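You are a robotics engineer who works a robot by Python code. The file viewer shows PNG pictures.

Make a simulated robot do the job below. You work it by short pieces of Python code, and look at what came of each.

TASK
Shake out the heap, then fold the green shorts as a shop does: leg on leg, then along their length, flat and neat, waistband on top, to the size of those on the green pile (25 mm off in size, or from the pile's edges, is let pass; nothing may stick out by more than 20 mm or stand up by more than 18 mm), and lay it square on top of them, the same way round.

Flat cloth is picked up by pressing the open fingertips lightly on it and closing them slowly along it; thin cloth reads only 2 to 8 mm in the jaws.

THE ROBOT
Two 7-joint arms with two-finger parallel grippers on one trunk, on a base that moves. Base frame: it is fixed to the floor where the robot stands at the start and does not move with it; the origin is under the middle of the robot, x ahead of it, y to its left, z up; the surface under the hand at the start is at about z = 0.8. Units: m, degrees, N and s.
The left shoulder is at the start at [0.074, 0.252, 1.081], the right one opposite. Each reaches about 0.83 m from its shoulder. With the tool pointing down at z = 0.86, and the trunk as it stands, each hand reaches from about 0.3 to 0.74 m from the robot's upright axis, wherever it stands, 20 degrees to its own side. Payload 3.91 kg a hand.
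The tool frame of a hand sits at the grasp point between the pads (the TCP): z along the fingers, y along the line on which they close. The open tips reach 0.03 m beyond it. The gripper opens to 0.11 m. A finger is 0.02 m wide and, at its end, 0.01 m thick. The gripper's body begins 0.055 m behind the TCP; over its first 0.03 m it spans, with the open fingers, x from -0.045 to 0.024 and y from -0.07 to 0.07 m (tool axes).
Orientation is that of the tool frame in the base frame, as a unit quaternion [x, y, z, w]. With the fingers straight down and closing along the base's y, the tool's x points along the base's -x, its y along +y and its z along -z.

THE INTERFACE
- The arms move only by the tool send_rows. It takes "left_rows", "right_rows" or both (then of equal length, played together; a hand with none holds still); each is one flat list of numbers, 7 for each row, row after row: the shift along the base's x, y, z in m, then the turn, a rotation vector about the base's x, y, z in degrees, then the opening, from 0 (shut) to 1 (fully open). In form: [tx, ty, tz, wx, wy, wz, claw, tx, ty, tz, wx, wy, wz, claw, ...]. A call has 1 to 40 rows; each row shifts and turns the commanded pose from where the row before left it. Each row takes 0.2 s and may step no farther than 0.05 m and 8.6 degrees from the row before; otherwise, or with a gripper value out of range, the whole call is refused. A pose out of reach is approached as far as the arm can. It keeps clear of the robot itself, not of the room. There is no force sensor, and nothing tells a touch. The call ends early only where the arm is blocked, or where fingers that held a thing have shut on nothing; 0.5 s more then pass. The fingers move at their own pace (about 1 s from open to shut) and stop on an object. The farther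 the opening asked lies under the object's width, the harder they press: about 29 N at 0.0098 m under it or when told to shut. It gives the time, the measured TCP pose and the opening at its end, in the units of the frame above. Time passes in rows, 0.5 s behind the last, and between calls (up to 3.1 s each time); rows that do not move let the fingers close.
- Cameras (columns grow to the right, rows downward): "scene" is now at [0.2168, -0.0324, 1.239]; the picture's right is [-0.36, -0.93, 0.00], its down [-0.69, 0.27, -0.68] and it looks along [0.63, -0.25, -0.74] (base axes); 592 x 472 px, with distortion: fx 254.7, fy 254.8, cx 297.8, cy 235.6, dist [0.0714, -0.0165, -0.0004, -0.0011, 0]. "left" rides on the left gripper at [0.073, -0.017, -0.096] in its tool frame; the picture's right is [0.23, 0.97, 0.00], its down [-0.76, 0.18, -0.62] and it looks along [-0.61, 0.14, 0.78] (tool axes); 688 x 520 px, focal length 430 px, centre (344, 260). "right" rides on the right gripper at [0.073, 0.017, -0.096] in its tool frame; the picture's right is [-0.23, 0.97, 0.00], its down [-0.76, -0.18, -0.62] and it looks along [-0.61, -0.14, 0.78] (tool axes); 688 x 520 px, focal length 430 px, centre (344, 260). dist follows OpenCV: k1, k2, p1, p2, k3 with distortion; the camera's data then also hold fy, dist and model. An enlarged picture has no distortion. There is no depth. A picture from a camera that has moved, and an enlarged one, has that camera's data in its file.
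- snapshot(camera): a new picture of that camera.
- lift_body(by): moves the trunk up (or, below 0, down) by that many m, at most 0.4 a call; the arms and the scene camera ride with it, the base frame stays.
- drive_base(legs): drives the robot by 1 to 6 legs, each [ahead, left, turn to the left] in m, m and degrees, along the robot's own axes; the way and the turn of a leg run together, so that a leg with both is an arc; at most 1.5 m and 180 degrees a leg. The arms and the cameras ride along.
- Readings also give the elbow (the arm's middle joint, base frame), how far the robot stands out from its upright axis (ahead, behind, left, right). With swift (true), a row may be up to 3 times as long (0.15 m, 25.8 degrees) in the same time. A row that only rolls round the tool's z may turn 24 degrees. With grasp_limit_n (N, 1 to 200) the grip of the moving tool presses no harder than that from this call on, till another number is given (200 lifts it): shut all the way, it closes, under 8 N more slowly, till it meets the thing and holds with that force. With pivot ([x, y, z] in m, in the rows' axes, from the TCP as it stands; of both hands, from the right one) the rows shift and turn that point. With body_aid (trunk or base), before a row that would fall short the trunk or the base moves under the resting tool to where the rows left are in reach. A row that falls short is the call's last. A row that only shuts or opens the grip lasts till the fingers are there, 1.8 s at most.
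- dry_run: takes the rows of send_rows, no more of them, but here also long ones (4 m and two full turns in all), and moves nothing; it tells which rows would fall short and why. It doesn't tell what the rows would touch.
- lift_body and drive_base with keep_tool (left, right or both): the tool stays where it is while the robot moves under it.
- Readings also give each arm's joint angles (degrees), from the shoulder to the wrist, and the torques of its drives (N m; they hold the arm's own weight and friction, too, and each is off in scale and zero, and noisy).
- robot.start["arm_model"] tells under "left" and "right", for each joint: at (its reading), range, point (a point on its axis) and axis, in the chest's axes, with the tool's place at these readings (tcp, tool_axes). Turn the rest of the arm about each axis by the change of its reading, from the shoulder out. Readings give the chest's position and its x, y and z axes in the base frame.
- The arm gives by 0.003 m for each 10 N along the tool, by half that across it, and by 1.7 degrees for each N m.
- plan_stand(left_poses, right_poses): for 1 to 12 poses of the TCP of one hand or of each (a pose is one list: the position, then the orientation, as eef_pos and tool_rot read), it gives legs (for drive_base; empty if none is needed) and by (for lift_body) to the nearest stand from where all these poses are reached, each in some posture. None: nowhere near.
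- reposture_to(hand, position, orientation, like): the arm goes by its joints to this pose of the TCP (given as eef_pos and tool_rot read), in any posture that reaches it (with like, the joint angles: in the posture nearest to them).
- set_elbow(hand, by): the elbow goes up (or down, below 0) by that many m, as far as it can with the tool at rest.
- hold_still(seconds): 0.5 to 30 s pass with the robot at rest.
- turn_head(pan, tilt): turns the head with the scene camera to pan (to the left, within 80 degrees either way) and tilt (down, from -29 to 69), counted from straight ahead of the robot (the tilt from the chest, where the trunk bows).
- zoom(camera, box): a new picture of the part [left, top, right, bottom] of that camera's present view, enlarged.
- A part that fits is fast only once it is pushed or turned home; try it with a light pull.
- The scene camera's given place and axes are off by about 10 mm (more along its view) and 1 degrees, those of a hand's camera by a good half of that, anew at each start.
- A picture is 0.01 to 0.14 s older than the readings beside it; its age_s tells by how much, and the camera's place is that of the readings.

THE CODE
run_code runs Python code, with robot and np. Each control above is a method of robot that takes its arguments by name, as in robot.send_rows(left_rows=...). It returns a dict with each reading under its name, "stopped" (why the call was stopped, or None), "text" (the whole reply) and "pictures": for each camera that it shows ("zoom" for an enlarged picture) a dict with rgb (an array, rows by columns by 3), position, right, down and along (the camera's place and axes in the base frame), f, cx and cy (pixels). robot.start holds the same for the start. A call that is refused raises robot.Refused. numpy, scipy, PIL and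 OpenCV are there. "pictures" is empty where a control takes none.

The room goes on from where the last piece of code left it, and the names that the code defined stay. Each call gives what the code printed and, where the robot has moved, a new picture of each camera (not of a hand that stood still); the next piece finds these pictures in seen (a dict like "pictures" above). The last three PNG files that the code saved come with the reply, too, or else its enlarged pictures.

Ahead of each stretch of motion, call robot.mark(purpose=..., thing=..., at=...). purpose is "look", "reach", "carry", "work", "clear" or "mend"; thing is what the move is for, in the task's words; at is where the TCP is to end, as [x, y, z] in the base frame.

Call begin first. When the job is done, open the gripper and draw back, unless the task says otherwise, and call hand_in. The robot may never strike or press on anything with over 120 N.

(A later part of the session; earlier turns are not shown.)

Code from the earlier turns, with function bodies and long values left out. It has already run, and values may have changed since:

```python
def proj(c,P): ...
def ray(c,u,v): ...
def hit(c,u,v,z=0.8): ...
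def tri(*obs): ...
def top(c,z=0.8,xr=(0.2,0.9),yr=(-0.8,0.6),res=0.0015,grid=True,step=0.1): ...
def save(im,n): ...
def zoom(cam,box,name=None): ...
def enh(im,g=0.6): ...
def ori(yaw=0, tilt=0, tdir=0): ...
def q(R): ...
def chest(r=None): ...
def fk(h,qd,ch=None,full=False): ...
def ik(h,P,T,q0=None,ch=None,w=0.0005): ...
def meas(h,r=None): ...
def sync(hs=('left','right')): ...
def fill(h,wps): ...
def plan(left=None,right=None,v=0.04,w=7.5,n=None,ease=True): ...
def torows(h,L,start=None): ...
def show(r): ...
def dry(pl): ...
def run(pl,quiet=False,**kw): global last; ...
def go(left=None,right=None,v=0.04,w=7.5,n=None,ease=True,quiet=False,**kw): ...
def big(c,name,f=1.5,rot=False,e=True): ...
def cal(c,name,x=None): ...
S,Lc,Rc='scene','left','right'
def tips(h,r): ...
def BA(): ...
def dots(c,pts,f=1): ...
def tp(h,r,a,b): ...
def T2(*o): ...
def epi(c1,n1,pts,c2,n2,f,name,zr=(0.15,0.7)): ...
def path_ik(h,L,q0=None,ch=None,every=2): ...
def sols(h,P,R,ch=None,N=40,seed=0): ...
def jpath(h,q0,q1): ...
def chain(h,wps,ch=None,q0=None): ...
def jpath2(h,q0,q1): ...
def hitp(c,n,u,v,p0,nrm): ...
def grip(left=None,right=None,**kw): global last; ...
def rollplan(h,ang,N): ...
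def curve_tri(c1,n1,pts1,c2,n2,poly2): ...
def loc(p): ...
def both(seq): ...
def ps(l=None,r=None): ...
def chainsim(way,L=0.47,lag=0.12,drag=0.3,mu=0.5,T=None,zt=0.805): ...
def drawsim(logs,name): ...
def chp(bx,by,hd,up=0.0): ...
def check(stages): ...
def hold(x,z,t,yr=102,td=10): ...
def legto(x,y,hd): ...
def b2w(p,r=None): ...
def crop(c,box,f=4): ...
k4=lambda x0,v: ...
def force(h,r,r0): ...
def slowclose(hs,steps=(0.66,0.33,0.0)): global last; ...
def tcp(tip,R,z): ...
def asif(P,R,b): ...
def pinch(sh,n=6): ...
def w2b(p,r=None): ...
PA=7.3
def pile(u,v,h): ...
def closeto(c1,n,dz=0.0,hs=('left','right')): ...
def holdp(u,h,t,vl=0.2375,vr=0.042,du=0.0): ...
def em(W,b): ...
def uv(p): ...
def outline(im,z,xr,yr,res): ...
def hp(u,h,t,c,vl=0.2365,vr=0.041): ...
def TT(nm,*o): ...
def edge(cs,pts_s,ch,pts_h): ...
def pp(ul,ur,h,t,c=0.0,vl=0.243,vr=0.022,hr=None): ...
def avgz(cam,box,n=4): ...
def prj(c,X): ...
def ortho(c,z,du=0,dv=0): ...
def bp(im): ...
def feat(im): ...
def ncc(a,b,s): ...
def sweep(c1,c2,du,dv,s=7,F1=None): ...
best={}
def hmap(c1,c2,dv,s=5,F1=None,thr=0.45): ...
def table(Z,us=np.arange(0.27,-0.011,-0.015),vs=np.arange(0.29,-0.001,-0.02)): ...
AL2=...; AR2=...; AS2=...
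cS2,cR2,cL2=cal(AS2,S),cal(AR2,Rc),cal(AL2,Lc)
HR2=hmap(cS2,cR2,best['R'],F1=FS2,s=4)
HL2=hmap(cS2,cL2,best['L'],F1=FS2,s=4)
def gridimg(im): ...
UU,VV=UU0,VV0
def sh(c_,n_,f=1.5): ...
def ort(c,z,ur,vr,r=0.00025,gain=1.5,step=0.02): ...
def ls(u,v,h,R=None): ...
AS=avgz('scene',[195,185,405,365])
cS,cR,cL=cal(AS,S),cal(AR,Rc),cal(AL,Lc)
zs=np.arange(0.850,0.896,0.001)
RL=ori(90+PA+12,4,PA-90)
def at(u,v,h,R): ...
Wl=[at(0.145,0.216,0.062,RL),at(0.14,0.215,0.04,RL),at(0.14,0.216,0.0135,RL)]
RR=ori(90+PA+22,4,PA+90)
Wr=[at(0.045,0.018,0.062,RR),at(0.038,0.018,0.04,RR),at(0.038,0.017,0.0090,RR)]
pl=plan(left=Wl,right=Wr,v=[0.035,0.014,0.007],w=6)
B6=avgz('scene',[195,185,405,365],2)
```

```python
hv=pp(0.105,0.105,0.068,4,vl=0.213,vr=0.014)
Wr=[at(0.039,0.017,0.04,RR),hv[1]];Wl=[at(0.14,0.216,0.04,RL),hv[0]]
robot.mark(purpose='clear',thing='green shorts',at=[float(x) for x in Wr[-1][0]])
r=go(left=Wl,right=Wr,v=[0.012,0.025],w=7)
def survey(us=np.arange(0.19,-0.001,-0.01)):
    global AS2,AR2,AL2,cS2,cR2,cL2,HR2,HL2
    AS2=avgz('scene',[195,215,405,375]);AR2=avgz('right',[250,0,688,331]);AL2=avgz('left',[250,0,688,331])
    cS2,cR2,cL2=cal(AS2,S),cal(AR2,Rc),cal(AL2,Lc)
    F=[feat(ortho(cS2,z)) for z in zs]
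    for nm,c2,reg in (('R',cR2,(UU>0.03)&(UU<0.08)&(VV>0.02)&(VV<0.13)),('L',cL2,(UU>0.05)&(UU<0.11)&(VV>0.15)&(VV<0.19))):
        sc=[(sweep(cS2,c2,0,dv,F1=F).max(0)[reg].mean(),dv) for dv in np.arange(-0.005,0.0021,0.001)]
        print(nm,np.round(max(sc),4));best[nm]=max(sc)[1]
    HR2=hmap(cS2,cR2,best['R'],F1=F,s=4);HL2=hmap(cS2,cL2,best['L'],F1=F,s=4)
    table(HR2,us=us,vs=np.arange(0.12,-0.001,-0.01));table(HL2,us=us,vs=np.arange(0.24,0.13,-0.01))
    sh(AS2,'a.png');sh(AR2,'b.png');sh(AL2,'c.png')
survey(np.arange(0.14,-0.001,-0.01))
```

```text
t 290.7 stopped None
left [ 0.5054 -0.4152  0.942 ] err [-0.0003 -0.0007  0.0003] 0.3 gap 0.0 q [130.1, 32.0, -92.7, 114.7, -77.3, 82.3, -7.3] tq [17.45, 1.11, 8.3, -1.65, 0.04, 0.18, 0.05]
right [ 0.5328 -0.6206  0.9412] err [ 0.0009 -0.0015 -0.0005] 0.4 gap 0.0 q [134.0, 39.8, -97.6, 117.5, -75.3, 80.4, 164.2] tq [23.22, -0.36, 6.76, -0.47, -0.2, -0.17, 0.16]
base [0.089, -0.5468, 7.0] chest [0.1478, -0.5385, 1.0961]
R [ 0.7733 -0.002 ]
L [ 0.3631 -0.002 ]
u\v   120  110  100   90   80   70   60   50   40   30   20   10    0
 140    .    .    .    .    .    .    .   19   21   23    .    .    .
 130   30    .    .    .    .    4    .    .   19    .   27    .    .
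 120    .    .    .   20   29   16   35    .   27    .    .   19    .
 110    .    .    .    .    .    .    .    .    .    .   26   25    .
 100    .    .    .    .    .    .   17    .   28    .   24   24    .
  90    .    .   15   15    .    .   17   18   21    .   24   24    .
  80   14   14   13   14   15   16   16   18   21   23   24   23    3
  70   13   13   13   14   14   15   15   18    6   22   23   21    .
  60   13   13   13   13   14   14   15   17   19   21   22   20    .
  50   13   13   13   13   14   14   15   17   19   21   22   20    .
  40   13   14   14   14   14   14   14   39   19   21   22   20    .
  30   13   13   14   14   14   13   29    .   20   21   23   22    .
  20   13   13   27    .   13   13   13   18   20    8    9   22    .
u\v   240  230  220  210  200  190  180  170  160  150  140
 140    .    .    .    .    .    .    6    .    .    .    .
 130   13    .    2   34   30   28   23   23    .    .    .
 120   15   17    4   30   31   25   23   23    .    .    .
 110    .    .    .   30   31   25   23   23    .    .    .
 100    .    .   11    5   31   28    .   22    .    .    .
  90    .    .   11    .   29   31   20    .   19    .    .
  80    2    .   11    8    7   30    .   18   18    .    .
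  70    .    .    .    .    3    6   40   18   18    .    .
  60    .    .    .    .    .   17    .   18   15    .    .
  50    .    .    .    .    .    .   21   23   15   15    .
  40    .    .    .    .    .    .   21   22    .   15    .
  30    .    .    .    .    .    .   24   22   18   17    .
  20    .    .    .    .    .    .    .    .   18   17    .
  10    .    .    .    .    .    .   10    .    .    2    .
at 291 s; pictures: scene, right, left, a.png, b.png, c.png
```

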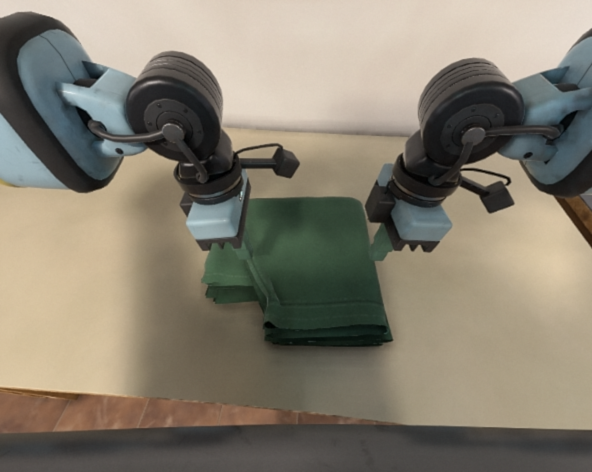

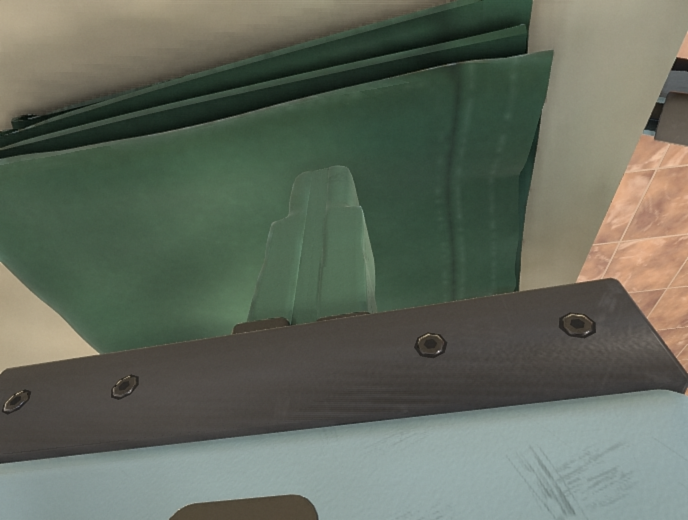

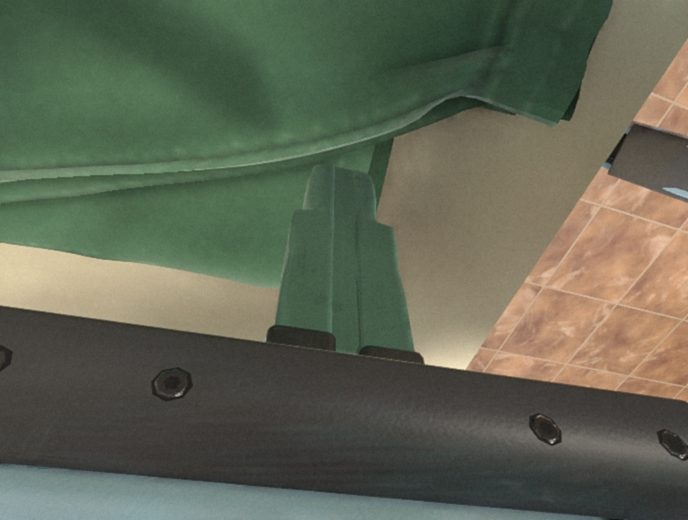

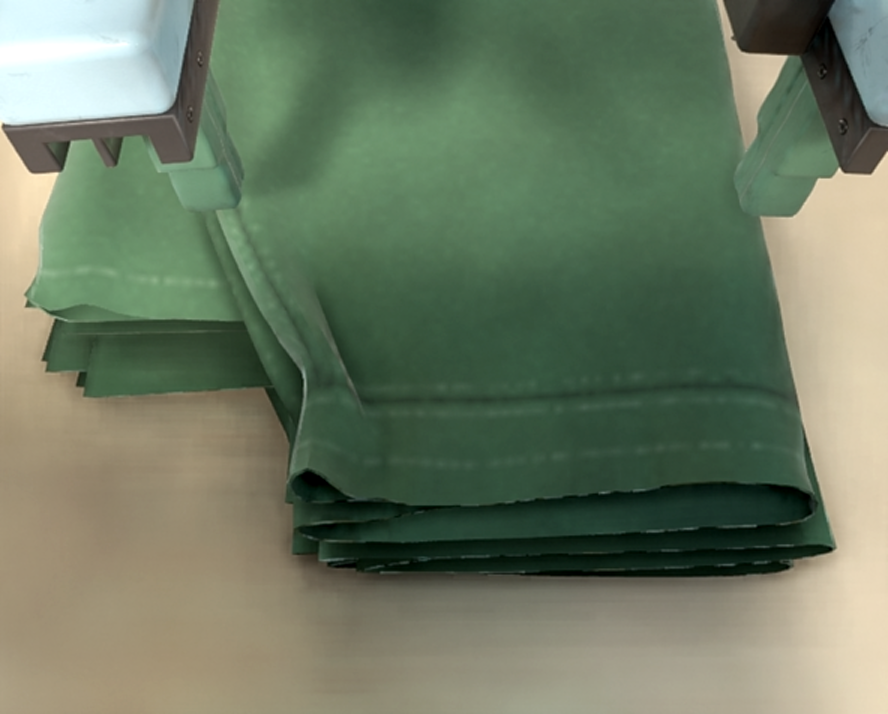

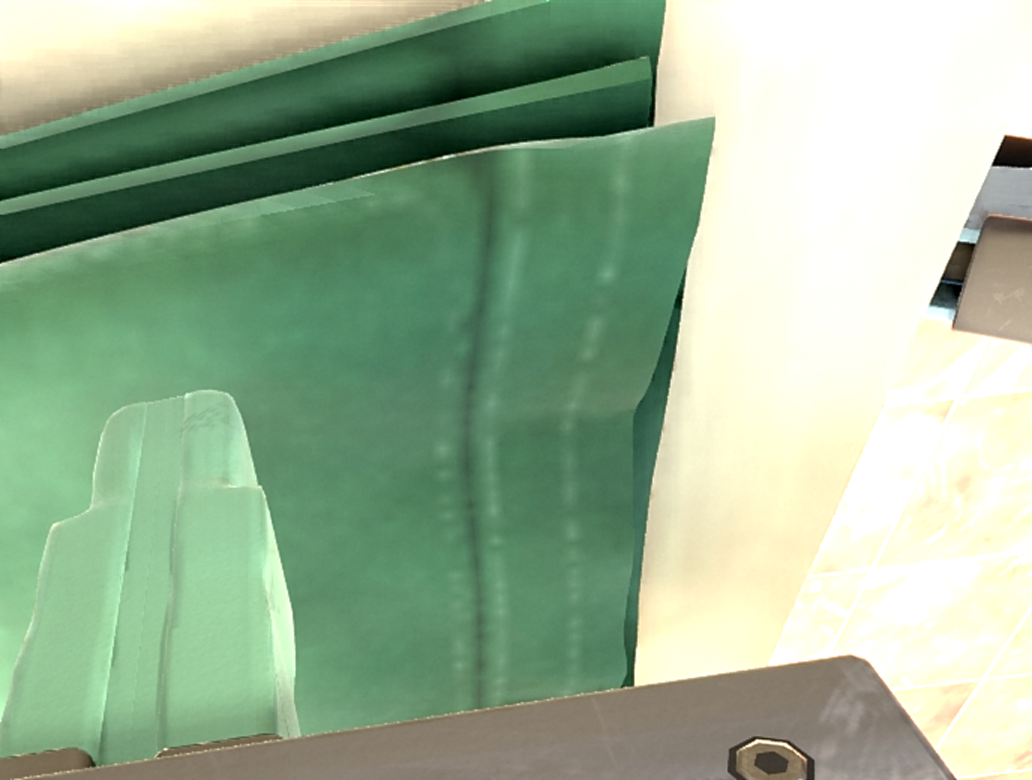

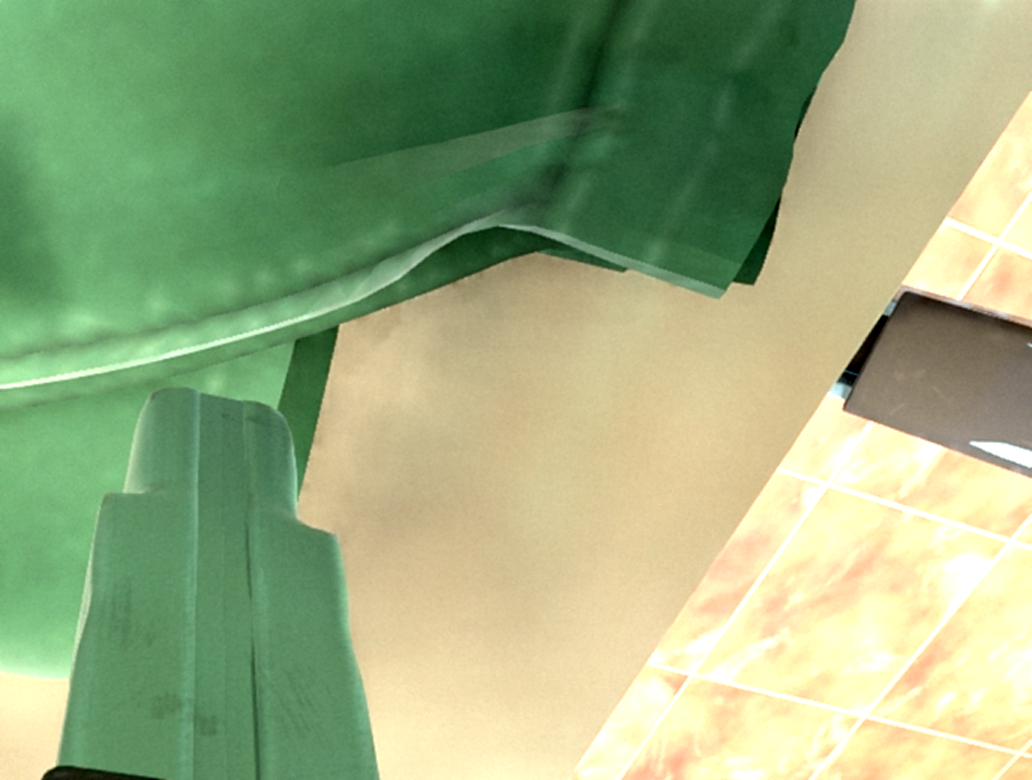

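```python
g=AS['rgb'];mask=(g[...,1]>g[...,0]*1.12)
for col in range(124,455,30):
    rows=np.where(mask[24:,col])[0];row=rows[0]+24-0.5
    a_=np.array(uv(hit(cS,col,row,0.85)));b_=np.array(uv(hit(cS,col,row,0.88)))
    d=np.array([b_[0]-a_[0],0.03]);nrm=np.array([d[1],-d[0]])/np.linalg.norm(d)
    out=[]
    for rr in (0.006,0.012):
        uc=0.2865-rr;zc=(nrm@np.array([a_[0],0.85])-rr-nrm[0]*uc)/nrm[1];out.append(round((zc+rr-0.848)*1000))
    print(col,'v',round(b_[1],3),'top over pile mm',out)
RLe=ori(90+PA,7,PA-90);RRe=ori(90+PA+8,7,PA+90)
El=(pile(0.10,0.36,0.19),RLe,1.0);Er=(pile(0.10,-0.12,0.19),RRe,1.0)
ml=(pile(0.105,0.25,0.15),RLe,0.4);mr=(pile(0.105,-0.02,0.15),RRe,0.4)
plE=plan(left=[ml,El],right=[mr,Er],v=0.035,w=7);print(dry(plE))
```

```text
124 v 0.258 top over pile mm [14, 17]
154 v 0.235 top over pile mm [13, 16]
184 v 0.213 top over pile mm [15, 18]
214 v 0.19 top over pile mm [16, 19]
244 v 0.167 top over pile mm [16, 19]
274 v 0.145 top over pile mm [17, 20]
304 v 0.122 top over pile mm [18, 21]
334 v 0.099 top over pile mm [17, 21]
364 v 0.076 top over pile mm [18, 22]
394 v 0.053 top over pile mm [18, 22]
424 v 0.03 top over pile mm [16, 19]
454 v 0.01 top over pile mm [3, 7]
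dry 7 every row is in reach
True
at 291 s; pictures: scene
```

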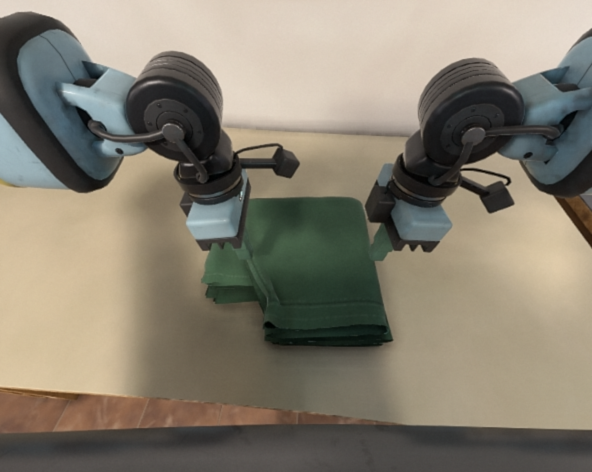

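```python
robot.mark(purpose='clear',thing='green shorts',at=[float(x) for x in Er[0]])
r=run(plE)
F1=avgz('scene',[185,180,415,380],3);sh(F1,'a.png',1.7)
save(ort(cal(F1,S),0.858,(-0.03,0.32),(-0.04,0.34),r=0.0005,step=0.05),'b.png')
```

```text
t 292.6 stopped None
left [ 0.4802 -0.274   1.0342] err [-0.0002 -0.0008  0.0002] 0.1 gap 0.11 q [138.7, 55.8, -85.7, 120.4, -68.5, 94.7, -22.3] tq [14.6, -0.68, 6.9, -1.97, -0.07, 0.23, 0.07]
right [ 0.5427 -0.7512  1.0342] err [ 0.0013 -0.0019  0.0002] 0.4 gap 0.11 q [143.0, 60.8, -91.0, 119.4, -68.1, 94.4, 142.5] tq [18.72, -3.95, 6.46, -2.3, -0.22, -0.07, 0.16]
base [0.089, -0.5468, 7.0] chest [0.1478, -0.5386, 1.0966]
at 293 s; pictures: scene, right, left, a.png, b.png
```

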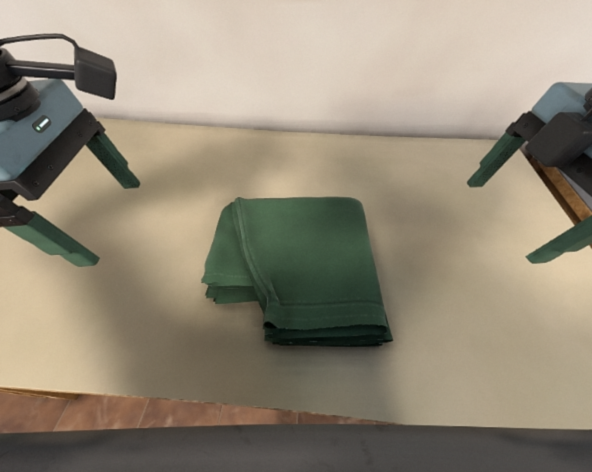

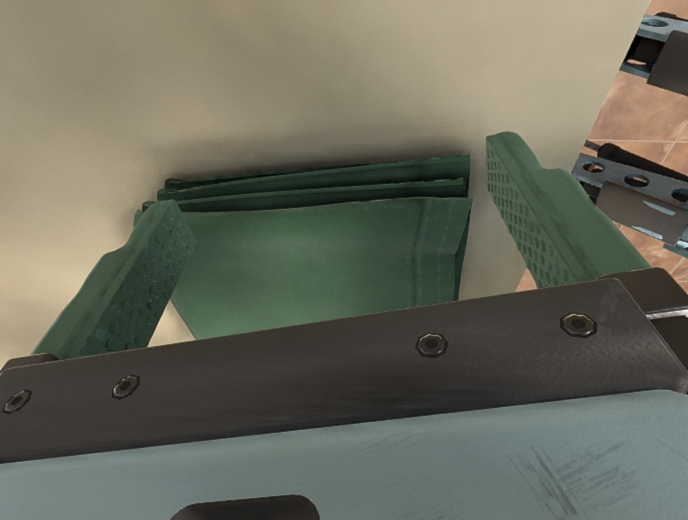

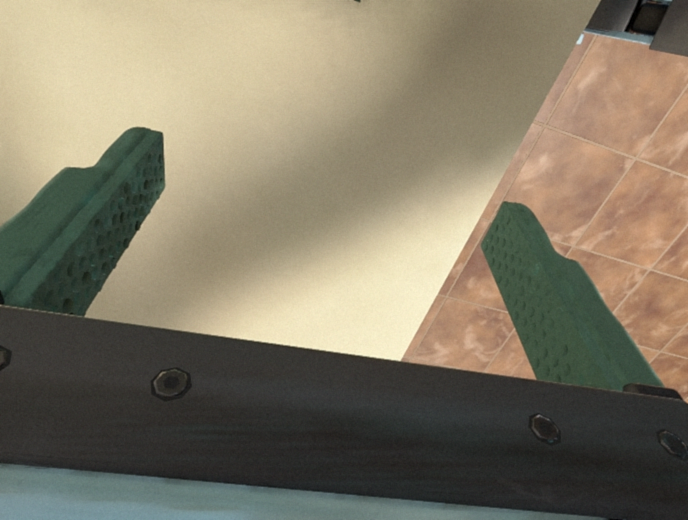

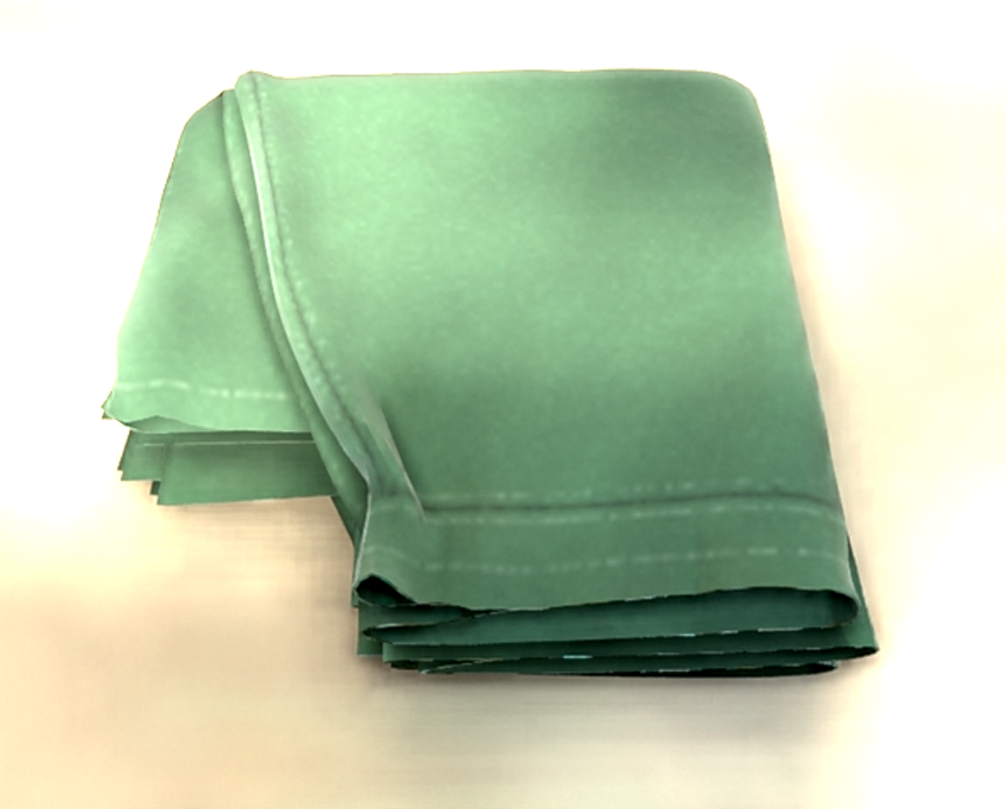

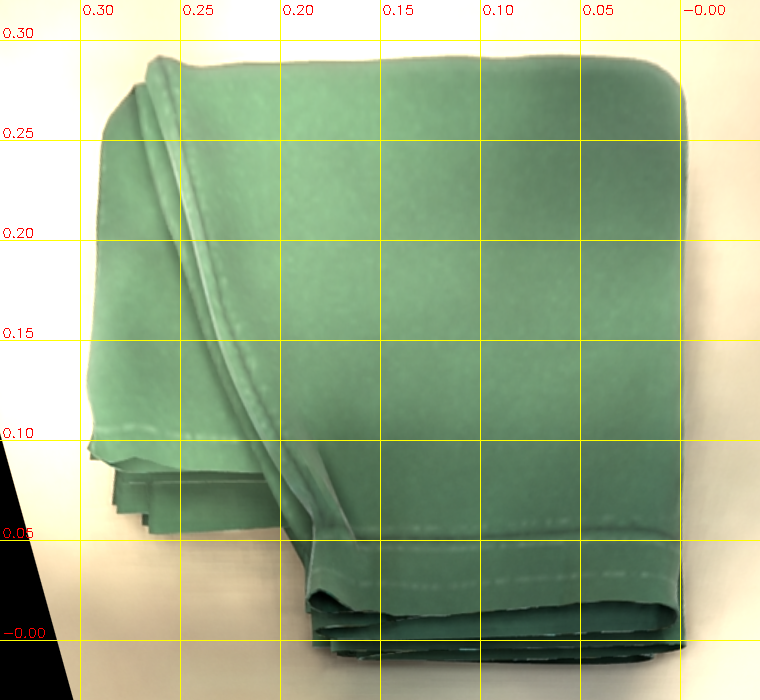

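Request:
hand_in()

```text
Handed in.
```

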